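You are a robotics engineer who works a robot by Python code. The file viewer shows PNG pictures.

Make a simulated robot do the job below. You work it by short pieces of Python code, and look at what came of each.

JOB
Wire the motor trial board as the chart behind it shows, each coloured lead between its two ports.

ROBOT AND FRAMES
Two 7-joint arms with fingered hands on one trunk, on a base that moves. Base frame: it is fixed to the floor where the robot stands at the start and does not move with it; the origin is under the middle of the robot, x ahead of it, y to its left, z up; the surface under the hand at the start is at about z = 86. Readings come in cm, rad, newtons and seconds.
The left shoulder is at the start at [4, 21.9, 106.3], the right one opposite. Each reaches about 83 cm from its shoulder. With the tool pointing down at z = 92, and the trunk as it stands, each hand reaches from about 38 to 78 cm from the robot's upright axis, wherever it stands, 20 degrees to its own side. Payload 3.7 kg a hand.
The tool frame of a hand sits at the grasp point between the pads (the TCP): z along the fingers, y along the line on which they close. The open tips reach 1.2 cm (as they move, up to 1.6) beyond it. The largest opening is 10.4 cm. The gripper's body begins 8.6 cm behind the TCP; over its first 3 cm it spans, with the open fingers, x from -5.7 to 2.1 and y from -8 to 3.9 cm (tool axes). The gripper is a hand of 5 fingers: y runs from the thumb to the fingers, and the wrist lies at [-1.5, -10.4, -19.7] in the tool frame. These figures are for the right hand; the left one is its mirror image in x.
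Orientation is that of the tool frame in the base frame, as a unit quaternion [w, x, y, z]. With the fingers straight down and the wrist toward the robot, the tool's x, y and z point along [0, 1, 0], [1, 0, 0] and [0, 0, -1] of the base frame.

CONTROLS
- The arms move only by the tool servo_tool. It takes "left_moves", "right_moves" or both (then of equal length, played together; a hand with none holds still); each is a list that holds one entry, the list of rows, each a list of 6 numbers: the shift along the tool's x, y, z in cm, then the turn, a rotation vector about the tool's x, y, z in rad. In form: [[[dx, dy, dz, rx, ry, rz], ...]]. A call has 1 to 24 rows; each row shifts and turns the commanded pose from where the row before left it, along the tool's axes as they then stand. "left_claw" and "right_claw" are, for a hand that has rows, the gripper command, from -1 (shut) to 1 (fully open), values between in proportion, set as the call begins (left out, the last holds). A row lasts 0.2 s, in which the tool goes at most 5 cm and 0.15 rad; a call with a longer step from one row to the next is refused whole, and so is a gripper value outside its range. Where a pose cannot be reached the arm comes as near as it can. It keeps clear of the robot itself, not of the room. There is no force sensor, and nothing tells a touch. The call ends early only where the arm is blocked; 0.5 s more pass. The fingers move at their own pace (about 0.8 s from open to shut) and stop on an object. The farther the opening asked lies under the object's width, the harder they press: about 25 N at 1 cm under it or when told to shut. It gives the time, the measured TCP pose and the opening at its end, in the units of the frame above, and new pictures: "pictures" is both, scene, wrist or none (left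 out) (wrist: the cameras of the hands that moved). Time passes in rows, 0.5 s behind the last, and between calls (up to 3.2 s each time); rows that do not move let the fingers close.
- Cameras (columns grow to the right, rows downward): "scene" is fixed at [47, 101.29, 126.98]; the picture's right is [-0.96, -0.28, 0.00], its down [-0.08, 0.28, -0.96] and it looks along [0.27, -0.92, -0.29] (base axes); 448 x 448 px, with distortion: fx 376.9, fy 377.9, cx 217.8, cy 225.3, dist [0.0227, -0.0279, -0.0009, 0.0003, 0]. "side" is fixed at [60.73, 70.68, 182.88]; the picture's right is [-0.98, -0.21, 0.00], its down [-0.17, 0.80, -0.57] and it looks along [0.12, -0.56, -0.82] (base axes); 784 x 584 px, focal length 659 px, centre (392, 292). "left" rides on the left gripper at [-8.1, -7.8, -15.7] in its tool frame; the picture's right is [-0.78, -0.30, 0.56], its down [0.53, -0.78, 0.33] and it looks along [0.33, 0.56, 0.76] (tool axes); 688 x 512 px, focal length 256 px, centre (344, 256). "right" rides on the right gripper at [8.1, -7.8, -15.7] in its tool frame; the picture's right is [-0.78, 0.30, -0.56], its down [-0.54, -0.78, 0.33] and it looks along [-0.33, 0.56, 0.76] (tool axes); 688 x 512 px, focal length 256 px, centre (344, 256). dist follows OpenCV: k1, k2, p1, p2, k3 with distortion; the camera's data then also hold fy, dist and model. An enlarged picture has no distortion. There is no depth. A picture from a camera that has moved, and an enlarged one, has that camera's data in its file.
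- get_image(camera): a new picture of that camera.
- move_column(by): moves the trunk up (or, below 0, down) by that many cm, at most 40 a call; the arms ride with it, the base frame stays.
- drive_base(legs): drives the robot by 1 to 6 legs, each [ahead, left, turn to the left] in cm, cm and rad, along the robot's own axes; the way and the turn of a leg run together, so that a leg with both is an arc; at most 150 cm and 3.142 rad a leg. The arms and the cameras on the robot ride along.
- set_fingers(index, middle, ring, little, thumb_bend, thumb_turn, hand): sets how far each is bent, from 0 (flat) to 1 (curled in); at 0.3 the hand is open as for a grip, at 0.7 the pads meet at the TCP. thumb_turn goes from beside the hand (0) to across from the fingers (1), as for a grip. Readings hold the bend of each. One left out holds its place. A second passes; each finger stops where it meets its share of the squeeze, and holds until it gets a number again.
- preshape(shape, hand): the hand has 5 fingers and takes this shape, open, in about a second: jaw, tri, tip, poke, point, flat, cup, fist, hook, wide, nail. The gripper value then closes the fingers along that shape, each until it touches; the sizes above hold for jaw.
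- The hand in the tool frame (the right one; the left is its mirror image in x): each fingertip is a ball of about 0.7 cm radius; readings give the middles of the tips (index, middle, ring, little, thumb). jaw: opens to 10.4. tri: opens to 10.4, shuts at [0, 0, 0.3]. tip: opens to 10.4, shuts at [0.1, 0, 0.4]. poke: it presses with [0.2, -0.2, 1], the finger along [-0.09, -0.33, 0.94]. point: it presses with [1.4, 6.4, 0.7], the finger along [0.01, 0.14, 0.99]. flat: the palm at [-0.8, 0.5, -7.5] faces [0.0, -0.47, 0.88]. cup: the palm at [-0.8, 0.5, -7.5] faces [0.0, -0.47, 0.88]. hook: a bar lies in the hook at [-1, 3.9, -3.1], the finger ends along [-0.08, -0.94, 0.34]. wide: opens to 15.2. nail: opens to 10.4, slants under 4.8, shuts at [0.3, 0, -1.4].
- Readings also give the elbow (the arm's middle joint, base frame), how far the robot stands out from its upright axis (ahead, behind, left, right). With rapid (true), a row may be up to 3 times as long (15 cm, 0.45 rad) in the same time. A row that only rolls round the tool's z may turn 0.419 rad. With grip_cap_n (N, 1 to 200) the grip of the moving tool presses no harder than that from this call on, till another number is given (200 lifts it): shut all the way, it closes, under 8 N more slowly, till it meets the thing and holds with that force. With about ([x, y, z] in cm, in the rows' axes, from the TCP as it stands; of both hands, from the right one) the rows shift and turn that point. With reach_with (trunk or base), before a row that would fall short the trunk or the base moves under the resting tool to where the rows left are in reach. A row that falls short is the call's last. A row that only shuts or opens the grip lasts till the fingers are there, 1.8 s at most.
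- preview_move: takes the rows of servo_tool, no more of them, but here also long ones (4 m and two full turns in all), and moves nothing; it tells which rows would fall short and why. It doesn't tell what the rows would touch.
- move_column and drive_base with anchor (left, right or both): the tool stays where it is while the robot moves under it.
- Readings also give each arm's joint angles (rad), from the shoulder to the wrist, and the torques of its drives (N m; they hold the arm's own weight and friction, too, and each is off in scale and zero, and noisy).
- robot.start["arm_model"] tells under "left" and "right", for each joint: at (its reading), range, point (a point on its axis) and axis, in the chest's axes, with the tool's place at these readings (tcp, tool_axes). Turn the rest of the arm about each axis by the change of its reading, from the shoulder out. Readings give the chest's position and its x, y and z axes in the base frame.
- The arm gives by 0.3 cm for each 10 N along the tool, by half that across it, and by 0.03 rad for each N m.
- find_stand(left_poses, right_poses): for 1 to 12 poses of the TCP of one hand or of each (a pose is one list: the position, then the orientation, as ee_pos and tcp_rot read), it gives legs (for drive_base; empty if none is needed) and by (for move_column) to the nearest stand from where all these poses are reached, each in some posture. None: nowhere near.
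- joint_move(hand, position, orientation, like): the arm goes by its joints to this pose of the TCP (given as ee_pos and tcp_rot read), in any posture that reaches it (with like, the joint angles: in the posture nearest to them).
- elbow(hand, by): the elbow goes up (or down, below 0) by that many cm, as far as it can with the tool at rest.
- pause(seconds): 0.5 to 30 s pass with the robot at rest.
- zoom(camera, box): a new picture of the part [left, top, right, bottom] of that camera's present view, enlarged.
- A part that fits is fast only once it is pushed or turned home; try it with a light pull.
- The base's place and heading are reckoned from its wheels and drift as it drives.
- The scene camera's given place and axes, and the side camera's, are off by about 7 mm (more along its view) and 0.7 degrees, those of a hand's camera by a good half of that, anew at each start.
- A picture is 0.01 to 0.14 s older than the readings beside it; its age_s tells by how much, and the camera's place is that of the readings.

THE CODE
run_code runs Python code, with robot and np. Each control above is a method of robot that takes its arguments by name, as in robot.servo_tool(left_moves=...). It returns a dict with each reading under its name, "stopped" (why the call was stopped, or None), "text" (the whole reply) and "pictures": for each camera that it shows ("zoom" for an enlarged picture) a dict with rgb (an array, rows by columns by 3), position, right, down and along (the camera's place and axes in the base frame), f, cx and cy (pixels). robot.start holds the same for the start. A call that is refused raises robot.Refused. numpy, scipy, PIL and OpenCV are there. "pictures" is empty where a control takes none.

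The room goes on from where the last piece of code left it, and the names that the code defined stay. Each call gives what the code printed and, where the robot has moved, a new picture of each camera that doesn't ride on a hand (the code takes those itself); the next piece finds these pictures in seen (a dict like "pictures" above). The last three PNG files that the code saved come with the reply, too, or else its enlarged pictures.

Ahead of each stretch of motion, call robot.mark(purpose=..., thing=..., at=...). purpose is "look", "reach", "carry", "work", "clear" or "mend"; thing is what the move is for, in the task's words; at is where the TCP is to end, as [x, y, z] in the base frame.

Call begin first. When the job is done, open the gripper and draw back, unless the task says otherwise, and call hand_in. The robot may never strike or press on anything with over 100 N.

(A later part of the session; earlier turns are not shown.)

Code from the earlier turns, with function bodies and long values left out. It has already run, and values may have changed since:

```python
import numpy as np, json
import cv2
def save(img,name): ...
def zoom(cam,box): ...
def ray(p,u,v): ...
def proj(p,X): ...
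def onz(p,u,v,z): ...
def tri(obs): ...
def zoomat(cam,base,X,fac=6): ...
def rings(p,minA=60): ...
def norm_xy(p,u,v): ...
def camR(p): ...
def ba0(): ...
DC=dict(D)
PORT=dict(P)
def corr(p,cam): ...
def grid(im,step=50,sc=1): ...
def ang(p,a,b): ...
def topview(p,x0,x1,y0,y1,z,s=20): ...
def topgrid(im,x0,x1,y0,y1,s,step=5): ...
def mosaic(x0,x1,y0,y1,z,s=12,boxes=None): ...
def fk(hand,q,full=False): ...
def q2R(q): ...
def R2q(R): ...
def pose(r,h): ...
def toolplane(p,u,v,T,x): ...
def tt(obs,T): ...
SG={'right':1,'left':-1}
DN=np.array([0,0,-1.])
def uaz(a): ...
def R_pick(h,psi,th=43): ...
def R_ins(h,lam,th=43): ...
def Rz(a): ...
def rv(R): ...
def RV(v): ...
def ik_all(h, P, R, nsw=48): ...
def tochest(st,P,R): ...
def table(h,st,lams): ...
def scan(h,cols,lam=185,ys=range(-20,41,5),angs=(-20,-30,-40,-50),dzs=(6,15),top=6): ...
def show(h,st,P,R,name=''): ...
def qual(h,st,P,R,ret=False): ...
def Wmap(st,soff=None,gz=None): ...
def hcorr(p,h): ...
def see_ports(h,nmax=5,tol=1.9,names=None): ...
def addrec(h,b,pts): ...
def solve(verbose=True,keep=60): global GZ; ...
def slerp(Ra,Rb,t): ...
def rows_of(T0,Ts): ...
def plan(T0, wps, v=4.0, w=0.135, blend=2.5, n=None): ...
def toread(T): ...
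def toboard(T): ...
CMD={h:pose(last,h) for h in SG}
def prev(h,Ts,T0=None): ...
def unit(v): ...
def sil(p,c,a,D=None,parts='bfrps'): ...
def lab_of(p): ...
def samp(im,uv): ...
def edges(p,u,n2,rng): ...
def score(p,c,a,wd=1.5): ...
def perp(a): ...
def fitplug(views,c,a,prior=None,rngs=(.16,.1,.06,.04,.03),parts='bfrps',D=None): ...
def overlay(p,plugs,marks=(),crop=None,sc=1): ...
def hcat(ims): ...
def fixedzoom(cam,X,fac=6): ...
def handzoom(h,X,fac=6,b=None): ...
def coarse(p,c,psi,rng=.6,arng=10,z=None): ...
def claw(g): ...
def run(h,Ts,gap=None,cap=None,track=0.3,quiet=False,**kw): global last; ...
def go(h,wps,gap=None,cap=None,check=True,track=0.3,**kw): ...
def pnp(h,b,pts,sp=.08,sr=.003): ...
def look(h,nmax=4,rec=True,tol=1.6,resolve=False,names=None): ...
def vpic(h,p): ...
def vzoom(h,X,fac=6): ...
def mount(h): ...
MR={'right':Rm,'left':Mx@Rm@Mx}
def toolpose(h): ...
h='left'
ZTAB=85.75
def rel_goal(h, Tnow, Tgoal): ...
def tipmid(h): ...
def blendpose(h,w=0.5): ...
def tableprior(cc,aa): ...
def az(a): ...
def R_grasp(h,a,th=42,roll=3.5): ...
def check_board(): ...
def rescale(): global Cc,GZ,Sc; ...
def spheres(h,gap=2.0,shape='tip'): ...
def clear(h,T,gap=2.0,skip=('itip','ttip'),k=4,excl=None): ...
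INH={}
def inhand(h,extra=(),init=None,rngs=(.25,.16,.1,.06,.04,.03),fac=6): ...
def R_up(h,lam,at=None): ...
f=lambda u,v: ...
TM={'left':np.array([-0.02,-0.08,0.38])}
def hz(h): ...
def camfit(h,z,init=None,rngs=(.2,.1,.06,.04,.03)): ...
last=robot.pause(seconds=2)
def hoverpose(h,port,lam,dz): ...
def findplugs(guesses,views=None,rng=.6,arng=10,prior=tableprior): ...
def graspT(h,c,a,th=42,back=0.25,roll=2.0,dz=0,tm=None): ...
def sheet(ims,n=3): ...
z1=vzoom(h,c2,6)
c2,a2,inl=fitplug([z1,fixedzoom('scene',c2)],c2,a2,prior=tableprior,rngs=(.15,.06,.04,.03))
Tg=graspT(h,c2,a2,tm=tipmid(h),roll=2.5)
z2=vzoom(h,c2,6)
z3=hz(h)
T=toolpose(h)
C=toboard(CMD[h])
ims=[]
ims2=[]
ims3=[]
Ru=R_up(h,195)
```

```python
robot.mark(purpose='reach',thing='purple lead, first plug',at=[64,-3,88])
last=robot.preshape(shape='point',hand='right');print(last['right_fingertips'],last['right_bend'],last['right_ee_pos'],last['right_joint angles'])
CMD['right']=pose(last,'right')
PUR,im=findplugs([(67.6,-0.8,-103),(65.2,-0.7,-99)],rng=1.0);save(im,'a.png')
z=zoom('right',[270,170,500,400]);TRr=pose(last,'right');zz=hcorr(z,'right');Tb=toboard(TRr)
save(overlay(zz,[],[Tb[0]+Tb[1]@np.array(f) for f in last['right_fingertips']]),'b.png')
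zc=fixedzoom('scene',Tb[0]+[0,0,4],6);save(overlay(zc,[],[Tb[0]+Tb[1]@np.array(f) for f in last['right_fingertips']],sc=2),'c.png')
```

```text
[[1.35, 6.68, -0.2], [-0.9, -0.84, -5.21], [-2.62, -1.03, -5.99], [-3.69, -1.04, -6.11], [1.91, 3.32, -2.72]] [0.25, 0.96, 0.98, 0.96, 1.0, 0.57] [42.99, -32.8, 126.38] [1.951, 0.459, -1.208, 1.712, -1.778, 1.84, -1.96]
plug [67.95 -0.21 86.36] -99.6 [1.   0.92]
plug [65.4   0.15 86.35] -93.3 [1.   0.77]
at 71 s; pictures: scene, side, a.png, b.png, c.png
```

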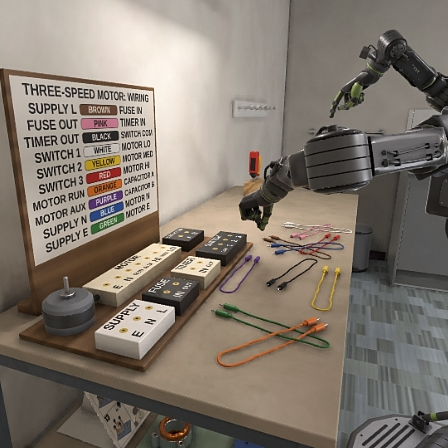

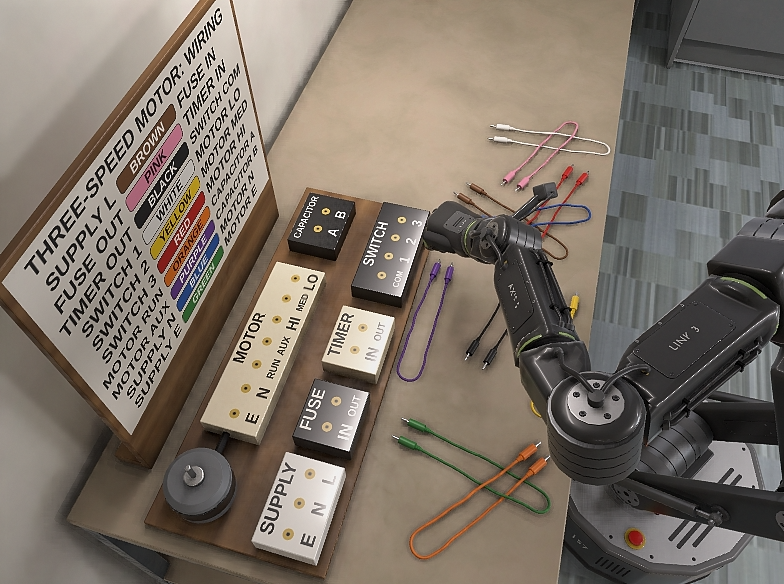

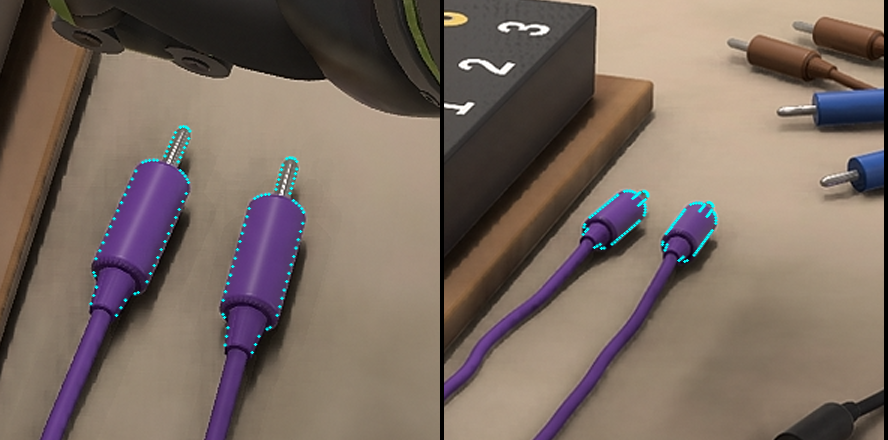

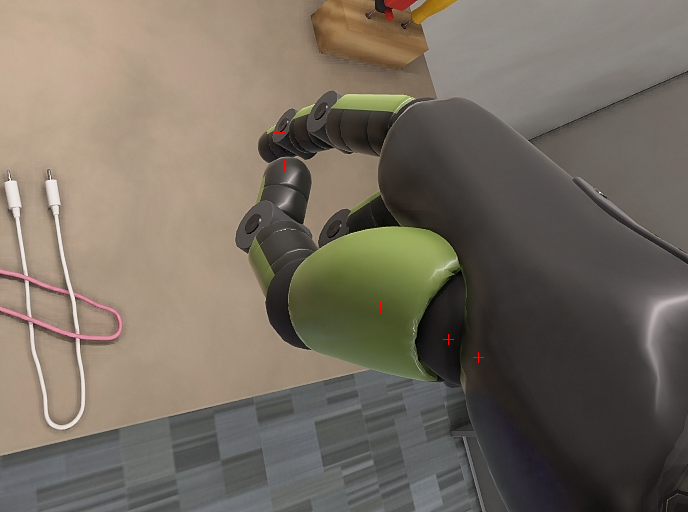

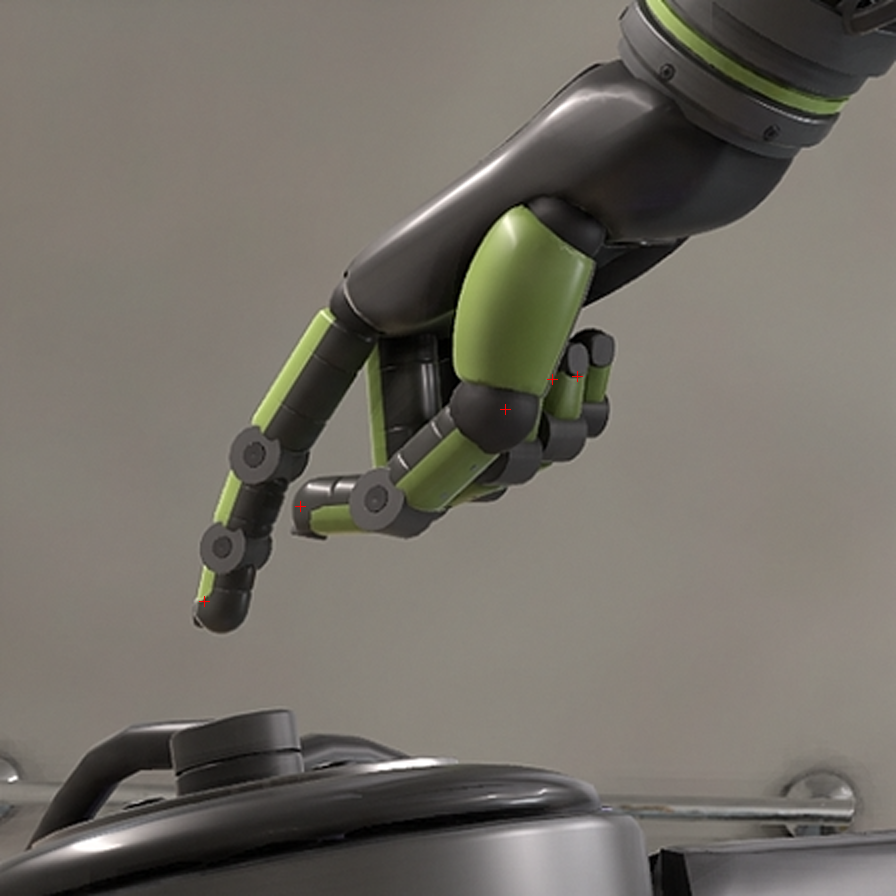

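```python
SHAPE={'left':'tip','right':'point'}
def spheres(h,gap=2.0):
    g=gap/2+0.8
    S=[('iMCP',.9,3.05,-7.8,1.2),('mMCP',-1,3.4,-8,1.2),('mPIP',-1.1,3,-3.6,.9),('mDIP',-1,.5,-2.8,.9),('rMCP',-2.9,3.3,-8.1,1.2),('rPIP',-2.8,2.4,-3.9,.9),('rDIP',-2.6,0,-3.8,.85),
       ('lMCP',-4.6,2.4,-8.06,1.2),('lPIP',-4.5,1.3,-4.35,.9),('lDIP',-3.8,-.4,-4.6,.85),
       ('palm',0,.8,-9.5,2.1),('palm',-3.6,.8,-9.5,2.1),('palm',0,-2.5,-12,2.3),('palm',-3.4,-2.5,-12,2.3),('flange',-1.5,-6.3,-14.3,4),('wrist',-1.5,-10.4,-19.7,6),('cam',8.6,-8.7,-16.9,2.3),('brk',5,-8.7,-16.9,1)]
    if SHAPE[h]=='tip': S+=[('iP',.7,3.0,-5.7,1.0),('iPIP',.5,2.5+.35*(g-1.2),-3.6,.95),('iDIP',.2,g+.85,-1.1,.85),('itip',0,g-.1,.4,.7),('tB',0,-3.2,-8.3,1.7),('tB2',0,-3.1,-6.4,1.7),('tMCP',0,-2.7-.3*(g-1.2),-4.6,1.3),('tIP',0,-g-.8,-1.7,1.0),('ttip',0,-g-.1,.32,.82)]
    else: S+=[('iP',1,4.1,-6,1.0),('iPIP',1.2,5.2,-4.3,.95),('iDIP',1.3,6.2,-1.8,.85),('itip',1.35,6.5,-.15,.7),('tB',1,-2.5,-8.5,1.7),('tB2',1.5,-2.2,-6.7,1.7),('tMCP',2,-1.8,-5,1.3),('tIP',2.1,1.2,-2.9,1.0),('tnail',1.9,3.3,-2.7,.95)]
    return [s[0] for s in S],np.array([[s[1]*SG[h],s[2],s[3]] for s in S]),np.array([s[4] for s in S])
OTH={'left':'right','right':'left'}
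PT={'right':np.array([1.35,6.55,-0.15]),'left':np.array([-1.35,6.55,-0.15])}
def R_press(h,beta,rho,tau):
    y=uaz(beta);R=np.stack([np.cross(y,DN),y,DN],1)
    return R@RV([0,SG[h]*np.radians(tau),0])@RV([np.radians(rho),0,0])
def stand_now():
    c=np.array(last['chest position']);ax=np.array(last['chest axes']);return (c[0],c[1],np.degrees(np.arctan2(ax[1][0],ax[0][0])),c[2]-106.26)
def handdist(hA,TA,hB,TB):
    NA,XA,rA=spheres(hA);NB,XB,rB=spheres(hB);d=np.linalg.norm((TA[0]+XA@TA[1].T)[:,None]-(TB[0]+XB@TB[1].T)[None],axis=-1)-rA[:,None]-rB[None]
    big=(rA[:,None]>1.9)|(rB[None]>1.9);return d[big].min(),d[~big].min()
def presspoint(c,a,z=0): a=uaz(az(a));p=c+2.3*a;p[2]=ZTAB+0.34+0.68+z;return p
NOSE=16.5
def tilted(c,a):
    ah=uaz(az(a));t=np.radians(NOSE);a2=ah*np.cos(t)+DN*np.sin(t);up=np.cross(np.cross(a2,[0,0,1.]),a2);up=unit(up)
    rim=c+1.35*ah;rim[2]=ZTAB;return rim+0.56*up-1.35*a2,a2
def mainT(h,c,a,phi=30,back=0.55,tm=None):
    c2,a2=tilted(c,a);R=R_pick(h,az(a),phi);return c2-back*a2-R@(TM[h] if tm is None else tm),R
def press_options(hm,c,a,st,Tm,betas=None,top=5):
    hp=OTH[hm];p=presspoint(c,a);out=[];s=SG[hp]
    for beta in betas if betas is not None else s*np.arange(-30,121,15):
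        for tau in(-30,-15,0,15,30):
            for rho in(-12,5):
                R=R_press(hp,beta,rho,tau);T=(p-R@PT[hp],R);d1,d2=handdist(hm,Tm,hp,T)
                if d1<2.5 or d2<0.9: continue
                e=clear(hp,T,k=1)[0][0]
                if e<0.5: continue
                m=qual(hp,st,*T)
                if m>0: out.append((round(min(m,0.6)+0.05*min(d1,8)+0.1*min(d2,1.8)+0.1*min(e,1.5),2),beta,rho,tau,round(m,2),round(d1,1),round(d2,1),e))
    return sorted(out,reverse=True)[:top]
ZTAB=85.77
R=R_press('right',0,-12,20);print('z',R[:,2],'y',R[:,1])
c2,a2=PUR[1];st=stand_now();print(st)
Tm=mainT('left',c2,a2);print(Tm[0],tilted(c2,a2),clear('left',Tm,1.8),qual('left',st,*Tm))
for o in press_options('left',c2,a2,st,Tm,top=8): print(o)
zz=zoom('right',[345,190,460,276]);save(grid(overlay(hcorr(zz,'right'),[],[Tb[0]+Tb[1]@np.array(f) for f in last['right_fingertips']])),'a.png')
```

```text
z [ 0.21  0.33 -0.92] y [ 0.98 -0.07  0.2 ]
(np.float64(9.71), np.float64(1.05), np.float64(36.689993087513066), np.float64(14.879999999999995))
[65.51  0.67 87.17] (array([65.38, -0.06, 86.69]), array([-0.06, -0.96, -0.28])) [(1.53, 'iDIP', 'board'), (1.62, 'iDIP', 'table'), (1.89, 'tIP', 'table'), (2.03, 'lPIP', 'table')] -1
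(np.float64(1.3), np.int64(75), -12, -15, np.float64(0.6), np.float64(7.9), np.float64(1.7), 1.37)
(np.float64(1.28), np.int64(90), -12, -30, np.float64(0.67), np.float64(8.2), np.float64(1.7), 1.03)
(np.float64(1.27), np.int64(105), 5, -30, np.float64(0.61), np.float64(6.8), np.float64(1.8), 1.66)
(np.float64(1.26), np.int64(120), 5, -30, np.float64(0.8), np.float64(6.6), np.float64(1.8), 1.64)
(np.float64(1.26), np.int64(90), 5, -15, np.float64(0.63), np.float64(6.7), np.float64(1.7), 1.82)
(np.float64(1.26), np.int64(60), -12, 0, np.float64(0.55), np.float64(7.8), np.float64(1.7), 1.47)
(np.float64(1.26), np.int64(30), 5, 30, np.float64(0.57), np.float64(8.1), np.float64(1.7), 1.23)
(np.float64(1.25), np.int64(105), -12, -30, np.float64(0.89), np.float64(8.3), np.float64(1.8), 0.79)
at 71 s; pictures: a.png
```

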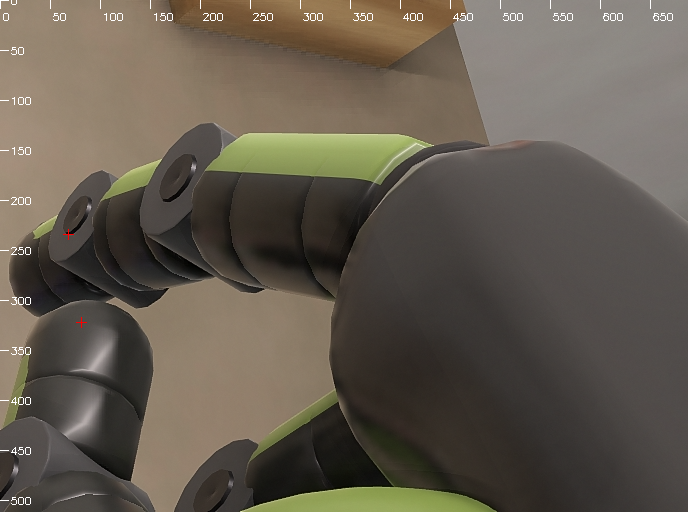

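```python
print(TRr[1].T@(zz['position']-TRr[0]),np.degrees(rv((TRr[1]@MR['right']).T@camR(zz))),DC['right'])
def toolview(h,z):
    o,R=mount(h);q=dict(z);q['position']=o;q['right'],q['down'],q['along']=R.T;return q
q=toolview('right',zz);print(proj(q,np.array(last['right_fingertips'])[[0,4]]))
def stand_now():
    c=np.array(last['chest position']);ax=np.array(last['chest axes']);return (c[0],c[1],float(np.degrees(np.arctan2(ax[0][1],ax[0][0]))),c[2]-106.26)
st=stand_now();print(st,qual('left',st,*Tm))
for o in press_options('left',c2,a2,st,Tm,top=8): print([float(x) for x in o])
r=robot.preview_move(right_moves=[[[0,0,0,0,0,0]]]);print(r['text']);print(TRr[0]+np.array(last['right_fingertips'])@TRr[1].T)
```

```text
[  7.97  -7.82 -15.69] [ 0.06 -0.02 -0.04] [-0.18 -0.25 -0.14  0.   -0.    0.01]
[[ 74.44 239.62]
 [ 88.71 328.98]]
(np.float64(9.71), np.float64(1.05), -36.689993087513066, np.float64(14.879999999999995)) 0.45754154728462115
[1.0, 30.0, -12.0, 0.0, 0.31, 7.4, 1.7, 1.47]
[0.97, 45.0, -12.0, -15.0, 0.3, 7.3, 1.7, 1.37]
[0.97, 15.0, -12.0, 15.0, 0.33, 7.8, 1.7, 0.82]
[0.96, 60.0, -12.0, -30.0, 0.3, 7.7, 1.6, 1.03]
[0.95, 45.0, -12.0, 0.0, 0.25, 7.7, 1.7, 1.47]
[0.95, 30.0, -12.0, 15.0, 0.3, 8.1, 1.7, 0.82]
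[0.93, 15.0, -12.0, 0.0, 0.28, 6.8, 1.7, 1.47]
[0.92, 30.0, -12.0, -15.0, 0.29, 6.7, 1.6, 1.37]
every row is in reach
right fingertips at the last pose, as now bent (base frame): [[48.6, -35.5, 126.4], [41.7, -33.2, 132.2], [40.6, -34.4, 132.8], [39.8, -35.3, 133.2], [46.3, -33.4, 129.1]]
[[ 49.15 -35.72 126.56]
 [ 41.8  -33.01 131.59]
 [ 40.62 -34.27 132.38]
 [ 39.97 -35.12 132.51]
 [ 46.8  -33.25 129.09]]
at 71 s; pictures: scene, side
```

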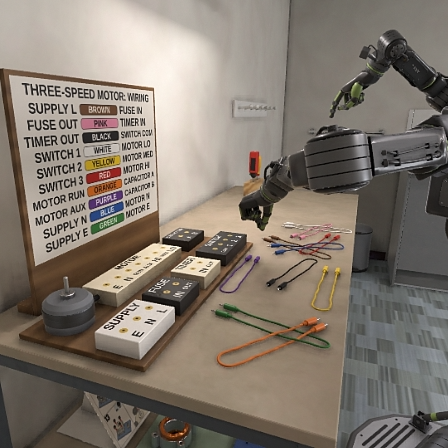

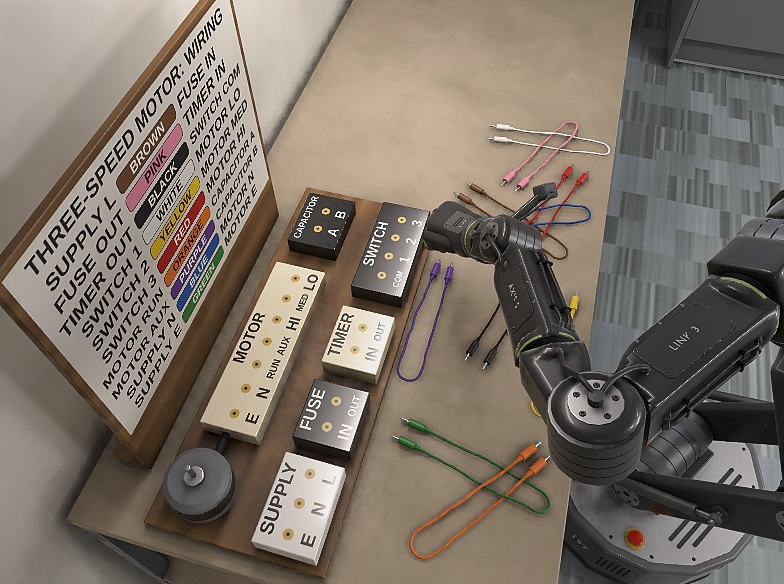

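```python
def run2(TS,gaps=None,cap=None,track=0.3,check=True):
    global last
    n=max(len(v) for v in TS.values());TS={h:list(v)+[v[-1]]*(n-len(v)) for h,v in TS.items()}
    rows={h:rows_of(CMD[h],v) for h,v in TS.items()};nc=int(np.ceil(n/24));k=int(np.ceil(n/nc))
    if check:
        a={h+'_moves':[rows_of(CMD[h],v if n<=24 else v[::-2][::-1])] for h,v in TS.items()}
        t=robot.preview_move(**a)['text']
        if not t.startswith('every row'): print('PREVIEW',t);return False
    for i in range(0,n,k):
        a={h+'_moves':[rows[h][i:i+k]] for h in TS}
        for h,g in (gaps or {}).items(): a[h+'_claw']=claw(g)
        if cap is not None: a['grip_cap_n']=cap
        last=robot.servo_tool(**a)
        if last['stopped']: break
    if last['stopped']:
        print('STOPPED',last['stopped'])
        for h in TS: CMD[h]=pose(last,h)
        return False
    for h,v in TS.items():
        M=pose(last,h);T=v[-1];dp=M[0]-T[0];dr=rv(M[1]@T[1].T)
        print(h,'t',last['clock'],'at',M[0],'err',dp,np.degrees(dr),'gap',last[h+'_finger_gap'],'q',np.array(last[h+'_joint angles']),'chest z',last['chest position'][2])
        CMD[h]=(T[0]+track*dp,RV(track*dr)@T[1])
    return True
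def pl(h,wps,**kw): return plan(CMD[h],[toread(w) for w in wps],**kw)
def go2(W,gaps=None,cap=None,track=0.3,check=True,**kw):
    n=max(len(pl(h,w,**kw)) for h,w in W.items())
    return run2({h:pl(h,w,**{**kw,'n':n}) for h,w in W.items()},gaps,cap,track,check)
def up(T,d): return (T[0]+(np.array([0,0,d]) if np.isscalar(d) else np.array(d)),T[1])
PT={'right':np.array([1.3,6.15,0.0]),'left':np.array([-1.3,6.15,0.0])}
Rp=R_press('right',30,-12,0);Tp=(presspoint(c2,a2)-Rp@PT['right'],Rp)
robot.mark(purpose='reach',thing='purple lead, first plug',at=Tm[0].tolist())
ok=go2({'left':[up(Tm,5),up(Tm,2.0)],'right':[up(Tp,[-1,-2,8]),up(Tp,1.8)]},gaps={'left':1.9})
if ok:
    print(last['right_fingertips'],last['left_fingertips'])
    vr=look('right');vl=look('left',resolve=True);vr=look('right',rec=False)
    def tipsW(h): T=toolpose(h);return [T[0]+T[1]@np.array(f) for f in last[h+'_fingertips']]
    mk=[tipsW('right')[0],tipsW('left')[0],tipsW('left')[4]];print(mk,presspoint(c2,a2))
    zl=vzoom('left',c2+1.5*a2+[0,0,1],4);zr=vzoom('right',c2+1.5*a2+[0,0,1],4)
    save(hcat([overlay(zl,PUR,mk),overlay(zr,PUR,mk)]),'a.png');save(hcat([vl['rgb'],vr['rgb']]),'b.png')
```

```text
left t 75.3 at [65.29  0.98 89.45] err [-0.04 -0.05  0.15] [ 0.19 -0.11 -0.02] gap 1.84 q [-1.03  1.84  0.35  2.12  0.16 -0.64  2.46] chest z 121.08
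right t 75.3 at [60.58 -5.84 87.82] err [0.01 0.11 0.37] [0.11 0.1  0.09] gap 0.01 q [ 1.22 -0.09 -1.65  1.25 -2.18  0.59 -2.77] chest z 121.08
[[1.34, 6.26, 0.0], [-0.84, -0.73, -5.67], [-2.54, -0.9, -6.26], [-3.64, -0.99, -6.74], [1.74, 3.12, -2.68]] [[-0.01, 1.52, 0.4], [0.9, -0.36, -4.7], [2.52, -0.72, -5.63], [3.6, -0.93, -6.18], [-0.04, -1.71, 0.17]]
look right 4 shift [-0.22 -0.13  0.1 ] [ 0.04 -0.1   0.14] rms 1.73
rms 0.36 N 23
left [-0.16 -0.15 -0.1 ] [ 0.07 -0.17 -0.35] +- [0.04 0.05 0.09]
right [-0.19 -0.29 -0.23] [ 0.05 -0.24  0.29] +- [0.07 0.07 0.11]
GZ -0.15 [ 0.    0.   -0.01] +- [0.06 0.   0.   0.  ] stand [ 0.24 -0.44] -0.33 last e [-0.02 -0.    0.02] [0.04 0.01 0.01]
look left 13 shift [-0.18 -0.11  0.12] [0.05 0.02 0.02] rms 0.57
look right 4 shift [-0.2  -0.14  0.07] [ 0.05 -0.07  0.09] rms 1.55
[array([65.07, -2.15, 89.07]), array([66.83,  0.33, 88.96]), array([63.61,  0.6 , 89.18])] [65.26 -2.14 86.79]
at 75 s; pictures: scene, side, a.png, b.png
```

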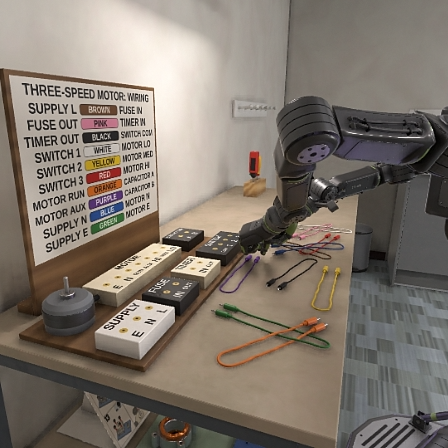

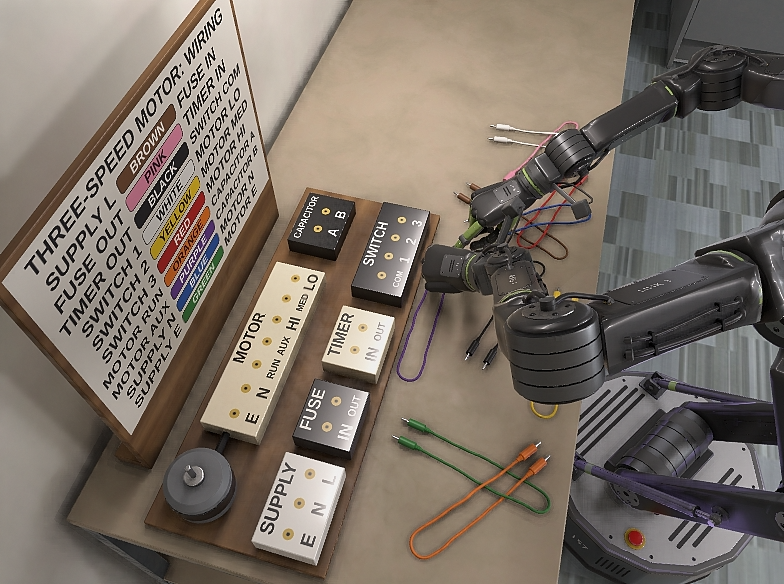

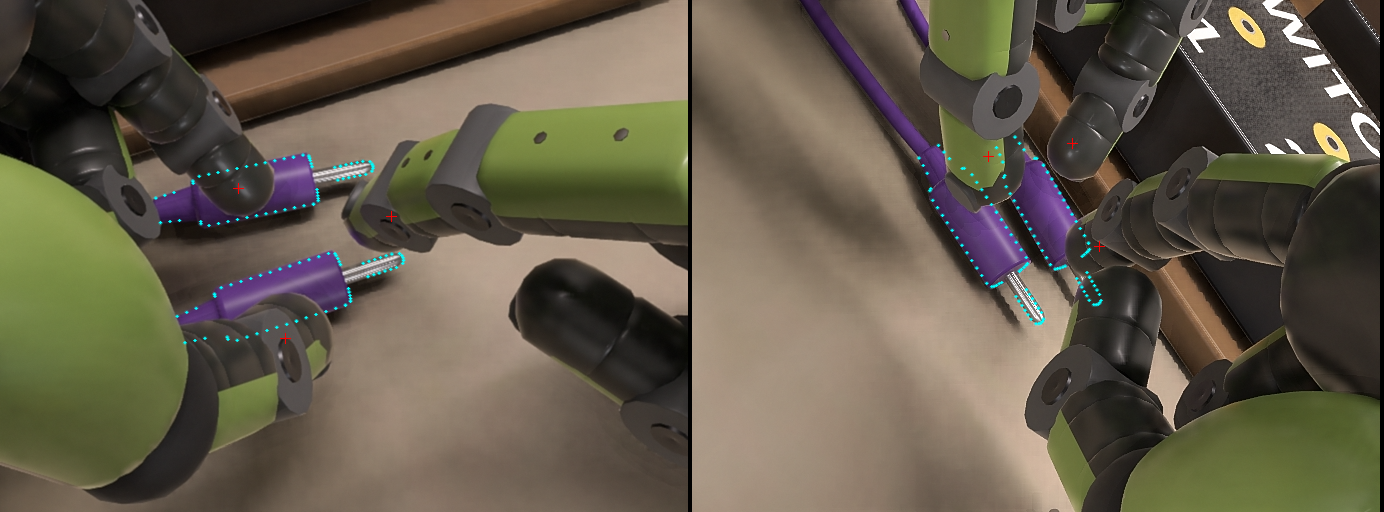

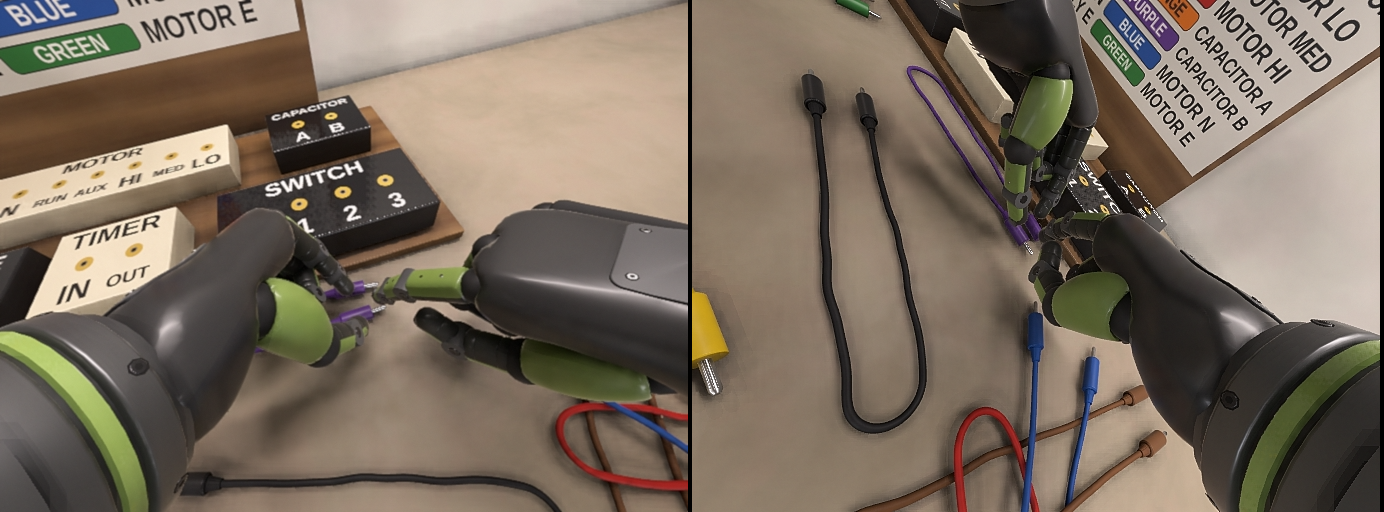

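```python
zl=vzoom('left',c2+a2,6);zr=vzoom('right',c2+a2,6)
c2,a2,inl=fitplug([zl,zr],c2,a2,prior=tableprior,rngs=(.12,.06,.04,.03));print(c2,az(a2),inl)
Tm=mainT('left',c2,a2,tm=tipmid('left'));PT['right']=np.array(last['right_fingertips'][0]);Tp=(presspoint(c2,a2,-0.05)-Rp@PT['right'],Rp)
robot.mark(purpose='work',thing='purple lead, first plug',at=Tm[0].tolist())
go2({'left':[rel_goal('left',toolpose('left'),Tm)],'right':[rel_goal('right',toolpose('right'),Tp)]},v=0.8,track=0)
print(last['right_fingertips'][0],last['left_fingertips'])
vr=look('right');vl=look('left')
mk=[tipsW('right')[0],tipsW('left')[0],tipsW('left')[4]];print(mk,presspoint(c2,a2))
ct,at=tilted(c2,a2);zl=vzoom('left',ct+at*.5,6);zr=vzoom('right',ct+at*.5,6)
c3,a3,inl=fitplug([zl,zr],ct,at,rngs=(.25,.12,.06,.04,.03));print(c3,a3,ct,at,inl)
save(hcat([overlay(zl,[(c3,a3)],mk),overlay(zr,[(c3,a3)],mk)]),'a.png')
```

```text
[65.47  0.14 86.25] -93.88128204297114 [0.74 0.74]
left t 76.6 at [65.58  1.14 87.16] err [-0.02  0.15  0.04] [-0.15 -0.03 -0.05] gap 1.83 q [-1.13  1.9   0.36  2.07  0.02 -0.61  2.62] chest z 121.0
right t 76.6 at [60.83 -5.97 85.43] err [ 0.01 -0.05  0.2 ] [ 0.35 -0.26  0.19] gap 0.01 q [ 1.18 -0.11 -1.67  1.19 -2.18  0.54 -2.79] chest z 121.0
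[1.37, 6.42, -0.05] [[-0.01, 1.52, 0.4], [0.9, -0.36, -4.7], [2.52, -0.72, -5.63], [3.6, -0.93, -6.18], [-0.04, -1.71, 0.17]]
look right 4 shift [-0.21 -0.05 -0.02] [-0.   -0.05 -0.07] rms 0.99
look left 13 shift [-0.14 -0.05  0.18] [0.02 0.04 0.03] rms 0.52
[array([65.47, -2.09, 86.86]), array([67.07,  0.23, 86.79]), array([63.85,  0.54, 87.  ])] [65.32 -2.16 86.79]
[65.51  0.08 86.87] [-0.15 -0.95 -0.29] [65.46 -0.08 86.69] [-0.06 -0.96 -0.28] [0.52 0.62]
at 77 s; pictures: scene, side, a.png
```

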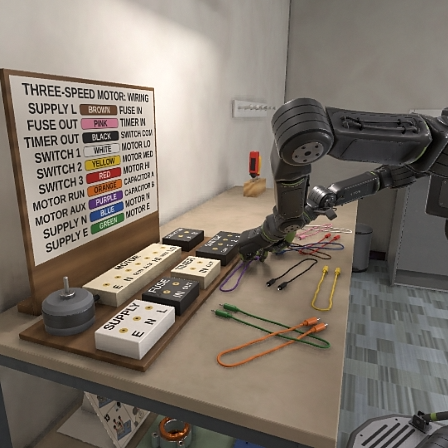

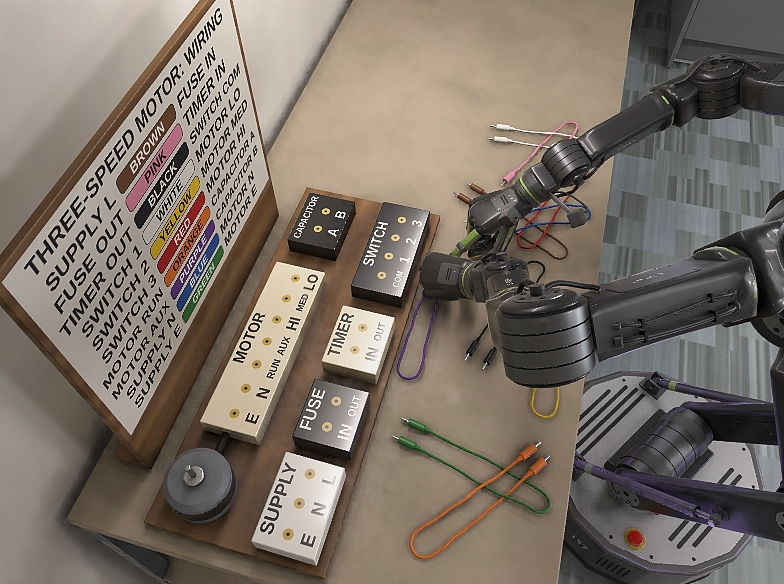

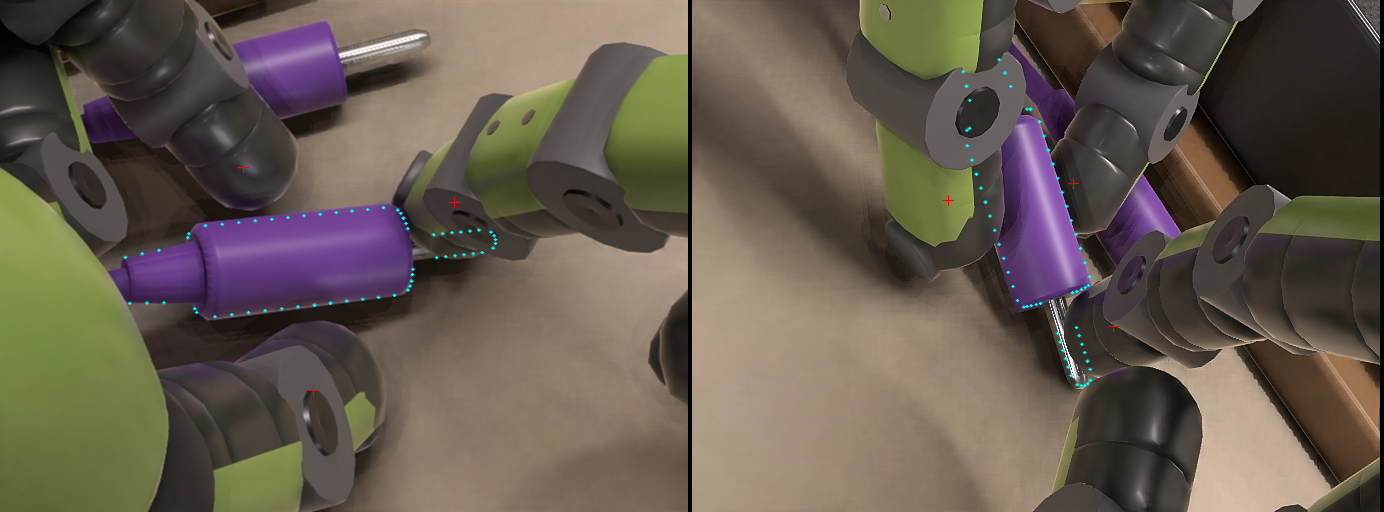

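```python
h='left';T=toolpose(h);INH[h]=(T[1].T@(c3-T[0]),T[1].T@a3)
run(h,[CMD[h]]*2,gap=0,cap=15,track=0);print(last['clock'],last['left_fingertips'])
q,im1=camfit(h,hz(h))
robot.mark(purpose='carry',thing='purple lead to CAPACITOR B',at=[66,-1,99])
C=toboard(CMD[h]);Cp=toboard(CMD['right']);Ru=R_up(h,195)
TS={'left':[CMD[h]]*1+pl(h,[up(C,4)],v=1.5),'right':pl('right',[up(Cp,[0,-1,3]),up(Cp,[-5,-9,9])],v=3.2)}
run2(TS);print(last['left_fingertips']);q,im2=camfit(h,hz(h))
C=toboard(CMD[h]);Cp=toboard(CMD['right'])
TS={'left':pl(h,[(C[0]+[0,1,4],slerp(C[1],Ru,0.2)),(np.array([67,3,100.]),Ru)],w=0.11),'right':pl('right',[up(Cp,[-10,-14,8])],v=3)}
run2(TS);print(last['left_fingertips']);q,im3=camfit(h,hz(h),rngs=(.3,.2,.1,.06,.04,.03))
save(hcat([i[20:420,100:620] for i in(im1,im2,im3)]),'a.png')
save(hcat([fixedzoom('scene',[66,8,96],3)['rgb'],fixedzoom('side',[66,8,94],3)['rgb']]),'b.png')
```

```text
at [65.59  1.16 87.11] err [-0.01  0.17 -0.01] [-0.15 -0.03 -0.05] gap 0.82 q [-1.131, 1.901, 0.367, 2.066, 0.017, -0.607, 2.625] chest z 121.0
78.1 [[-0.11, 0.87, 0.45], [0.93, -0.27, -5.42], [2.49, -0.68, -6.19], [3.59, -0.83, -6.7], [-0.11, -1.37, 0.2]]
t 78.1 c [-0.58 -0.42 -0.35] a [-0.7  -0.09  0.71] theta 45.5 off-line 0.83 along -0.13 [0.57] tip px [532.34 175.21] gap 0.82
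left t 80.5 at [65.67  1.08 91.18] err [0.07 0.08 0.06] [-0.15 -0.03 -0.05] gap 0.82 q [-0.85  1.87  0.21  2.14  0.21 -0.6   2.45] chest z 120.99
right t 80.5 at [ 55.69 -15.02  94.22] err [-0.17 -0.08 -0.02] [-0.06 -0.03  0.32] gap 9.6 q [ 1.36  0.23 -1.62  1.59 -2.04  0.65 -2.8 ] chest z 120.99
[[-0.11, 0.87, 0.45], [0.88, -0.23, -5.84], [2.5, -0.4, -6.58], [3.72, -0.63, -7.06], [0.04, -1.36, 0.3]]
t 80.5 c [-0.44 -0.25  0.03] a [-0.65 -0.04  0.76] theta 49.6 off-line 0.54 along 0.00 [0.69] tip px [522.31 173.63] gap 0.82
left t 85.1 at [ 66.88   3.42 100.18] err [ 0.06 -0.01  0.02] [-0.07 -0.15 -0.13] gap 0.79 q [-0.5   2.3  -0.15  2.37 -0.13 -0.81  1.46] chest z 121.1
right t 85.1 at [ 45.71 -29.09 102.31] err [-0.18 -0.07  0.07] [-0.04 -0.02  0.23] gap 9.6 q [ 2.25  0.41 -2.56  1.89 -2.55 -0.17 -1.77] chest z 121.1
[[-0.11, 0.87, 0.45], [0.88, -0.23, -5.84], [2.5, -0.4, -6.58], [3.72, -0.63, -7.06], [-0.15, -1.29, 0.32]]
t 85.1 c [-0.4  -0.14  0.27] a [-0.68 -0.    0.73] theta 46.9 off-line 0.28 along 0.10 [0.72] tip px [524.18 159.51] gap 0.79
at 86 s; pictures: scene, side, a.png, b.png
```

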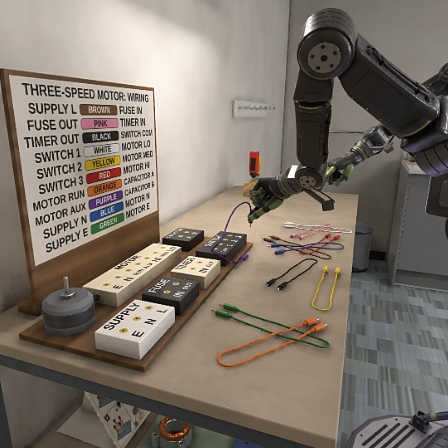

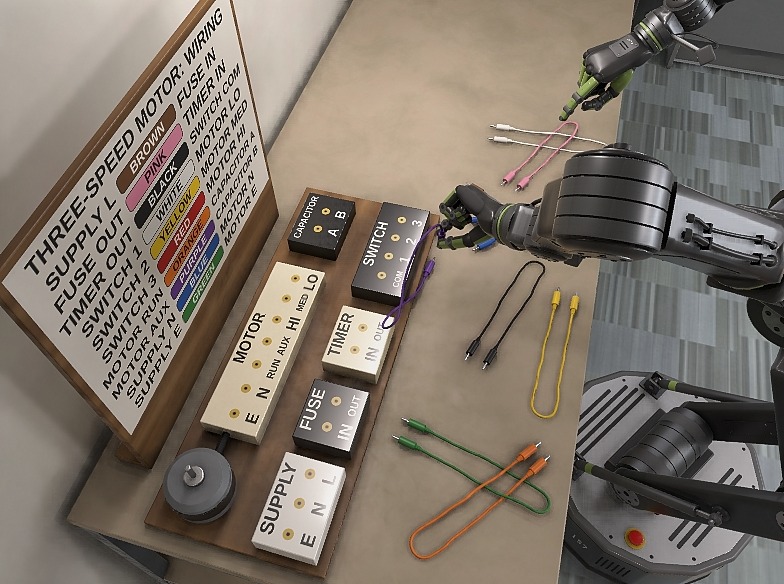

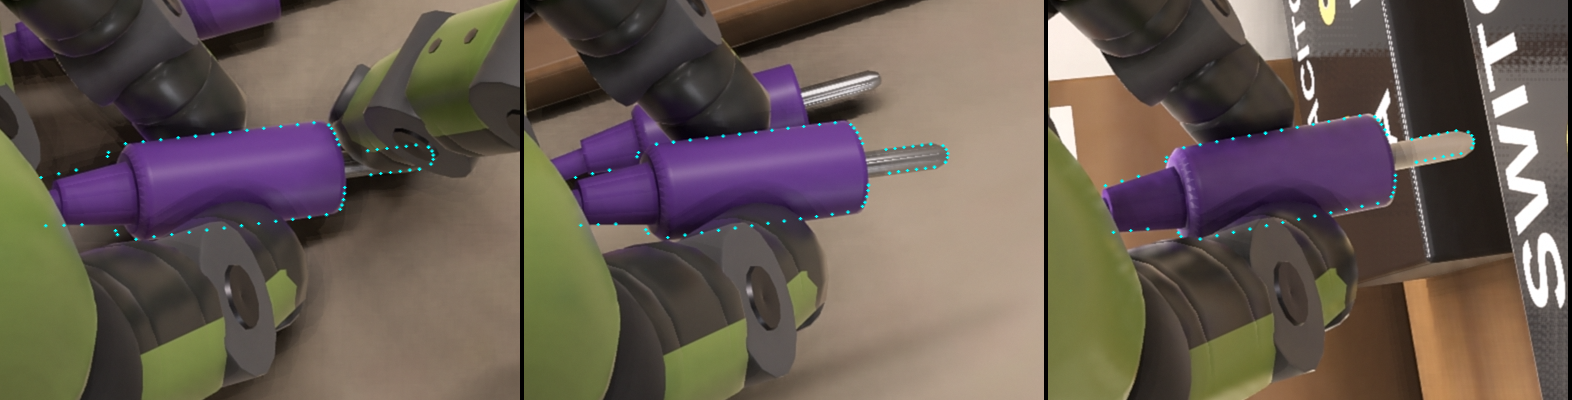

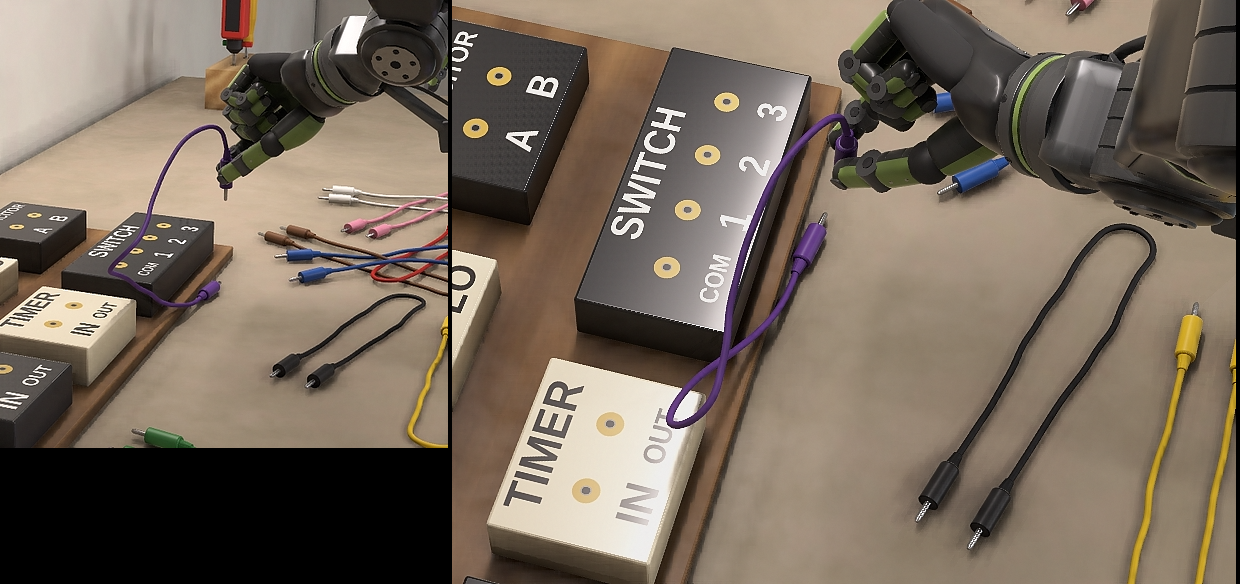

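```python
print(last['right_fingertips'],last['right_bend'],last['right_shape'])
v=look(h,rec=False);T=toolpose(h);cw=T[0]+T[1]@INH[h][0]
ex=[fixedzoom('scene',cw),fixedzoom('side',cw)]
c,a,z=inhand(h,ex,rngs=(.2,.1,.06,.04,.03));im0=hcat([overlay(p,[(c,a)],crop=(c,200),sc=s) for p,s in((z,1),(ex[0],2),(ex[1],2))])
port='CAP_B';H=hoverpose(h,port,195,0.8);print(clear(h,up(H,-2.2),1.1))
robot.mark(purpose='carry',thing='purple lead to CAPACITOR B',at=H[0].tolist())
go(h,[up(H,[-4,1,4]),H],v=4.2,w=0.13)
print(last['clock'],last['left_fingertips'])
def portfit(h,port,nmax=4):
    v=look(h,nmax,tol=1.2);T=toolpose(h);cw=T[0]+T[1]@INH[h][0];mid=(cw+PORT[port])/2
    ex=[fixedzoom('scene',mid),fixedzoom('side',mid)]
    ct,at=INH[h];z=vzoom(h,cw+T[1]@at*1.0,5.5);ym=tipmid(h)[1]
    pr=lambda cc,aa:[((T[1].T@(cc-T[0]))[1]-ym)/0.15,(T[1].T@aa)[1]/0.08]
    c,a,inl=fitplug([z]+ex,cw,T[1]@at,prior=pr,rngs=(.25,.12,.06,.04,.03))
    INH[h]=(T[1].T@(c-T[0]),T[1].T@a);print('in hand',INH[h],inl,'tip-port',c+2.75*a-PORT[port],'axis',a)
    return c,a,hcat([overlay(p,[(c,a)],[PORT[port]],crop=(mid,260),sc=s) for p,s in((z,1),(ex[0],3),(ex[1],2.5))])
c,a,im=portfit(h,port);save(im,'a.png')
```

```text
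[[1.38, 6.28, 0.03], [-0.84, -0.73, -5.67], [-2.54, -0.9, -6.26], [-3.64, -0.99, -6.74], [1.74, 3.12, -2.68]] [0.29, 1.0, 1.0, 1.0, 0.98, 0.88] point
look left 8 shift [-0.18 -0.02  0.09] [-0.07 -0.07 -0.02] rms 0.60
in hand c [-0.32 -0.05  0.48] a [-0.67  0.01  0.74] theta 48.1 off-line 0.18 along 0.19 [0.66 0.64 0.26]
[(0.87, 'ttip', 'CAP_B'), (0.91, 'itip', 'CAP_B'), (1.73, 'iDIP', 'CAP_B'), (2.2, 'tIP', 'CAP_B')]
PREVIEW left hand would fall short: row 8 (row 8: joint 1, 2 at its end (1 is at the shoulder); short by 1.2 cm and 0.0 rad; another posture of the arm reaches the last pose; with reach_with the robot looks for a place from which the rows are in reach)
left fingertips at the last pose, as now bent (base frame): [[89.9, -6.7, 94.3], [86.2, -6.6, 99.6], [86.9, -6.2, 101.2], [87.4, -5.9, 102.4], [89.3, -4.6, 94.4]]
85.1 [[-0.11, 0.87, 0.45], [0.88, -0.23, -5.84], [2.5, -0.4, -6.58], [3.72, -0.63, -7.06], [-0.15, -1.29, 0.32]]
look left 7 shift [-0.18 -0.02  0.09] [-0.07 -0.05 -0.02] rms 0.63
in hand (array([-0.26,  0.01,  0.59]), array([-0.7 , -0.01,  0.71])) [0.74 0.79 0.39] tip-port [-22.62   9.12   6.36] axis [ 0.02 -0.08 -1.  ]
at 86 s; pictures: scene, side, a.png
```

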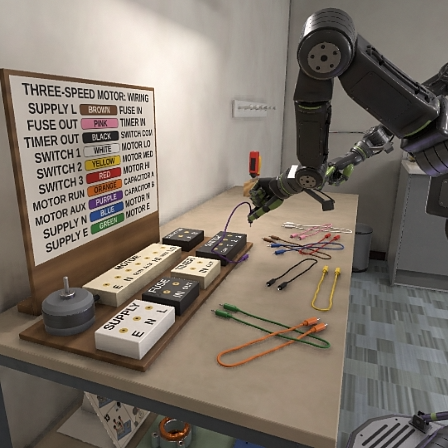

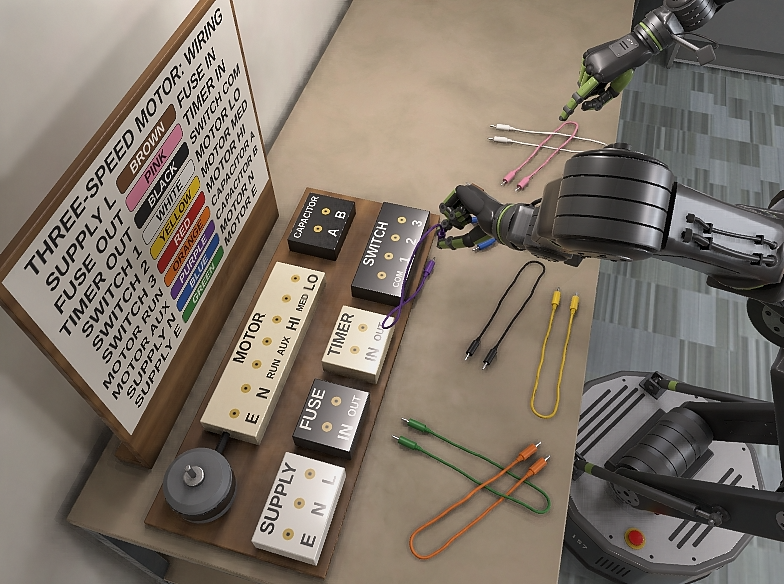

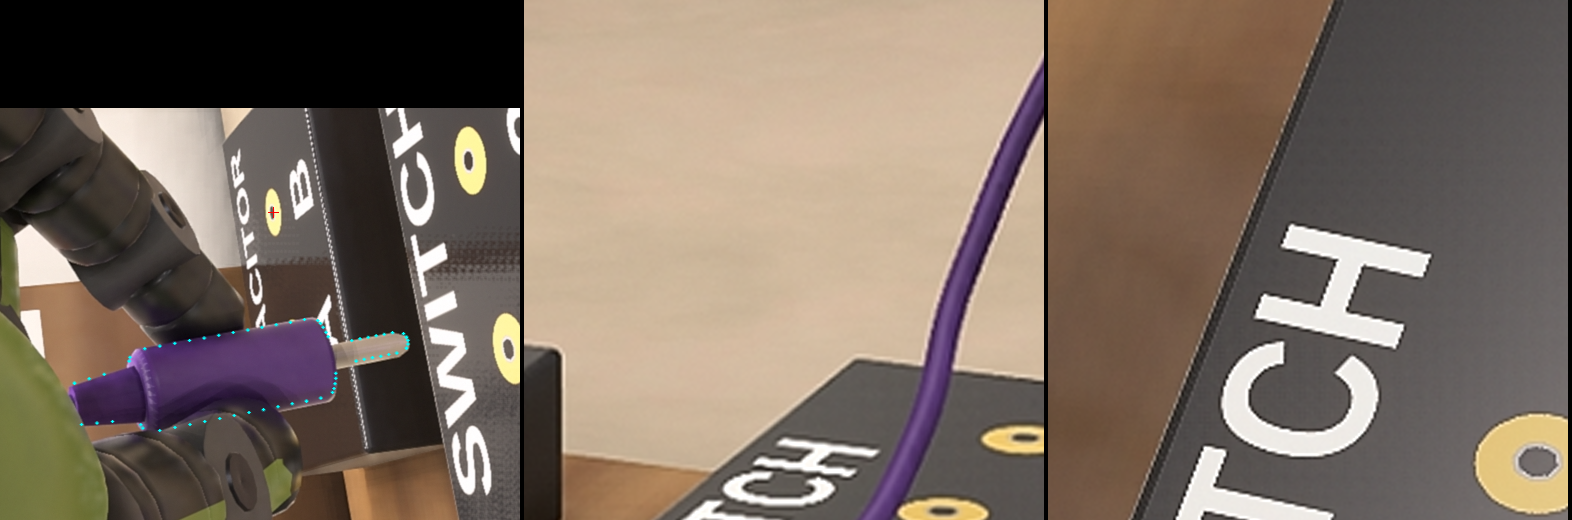

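```python
print(last['left_elbow'])
last=robot.elbow(hand='left',by=-22);print(last['clock'],last['stopped'],last['left_elbow'],last['left_joint angles'],last['left_ee_pos'])
q,im=camfit(h,hz(h))
H=hoverpose(h,port,195,0.8)
if go(h,[up(H,[-4,1,4]),H],v=4.2,w=0.13):
    print(last['clock'],last['left_fingertips'])
    c,a,im=portfit(h,port);save(im,'a.png')
```

```text
[49.71, 28.26, 138.48]
88.0 None [47.13, 39.51, 121.86] [-0.789, 1.637, 0.482, 2.368, 0.307, -0.883, 0.497] [66.85, 3.4, 100.14]
t 88.0 c [-0.39 -0.12  0.29] a [-0.69 -0.01  0.72] theta 46.1 off-line 0.26 along 0.11 [0.74] tip px [525.05 158.23] gap 0.79
PREVIEW left hand would fall short: row 8 (row 8: joint 1, 2 at its end (1 is at the shoulder); short by 1.4 cm and 0.0 rad; another posture of the arm reaches the last pose; with reach_with the robot looks for a place from which the rows are in reach)
left fingertips at the last pose, as now bent (base frame): [[90.1, -6.8, 94.2], [86.2, -6.7, 99.4], [86.9, -6.3, 101.0], [87.3, -5.9, 102.2], [89.5, -4.7, 94.3]]
at 88 s; pictures: scene, side, 418_zoom.png
```

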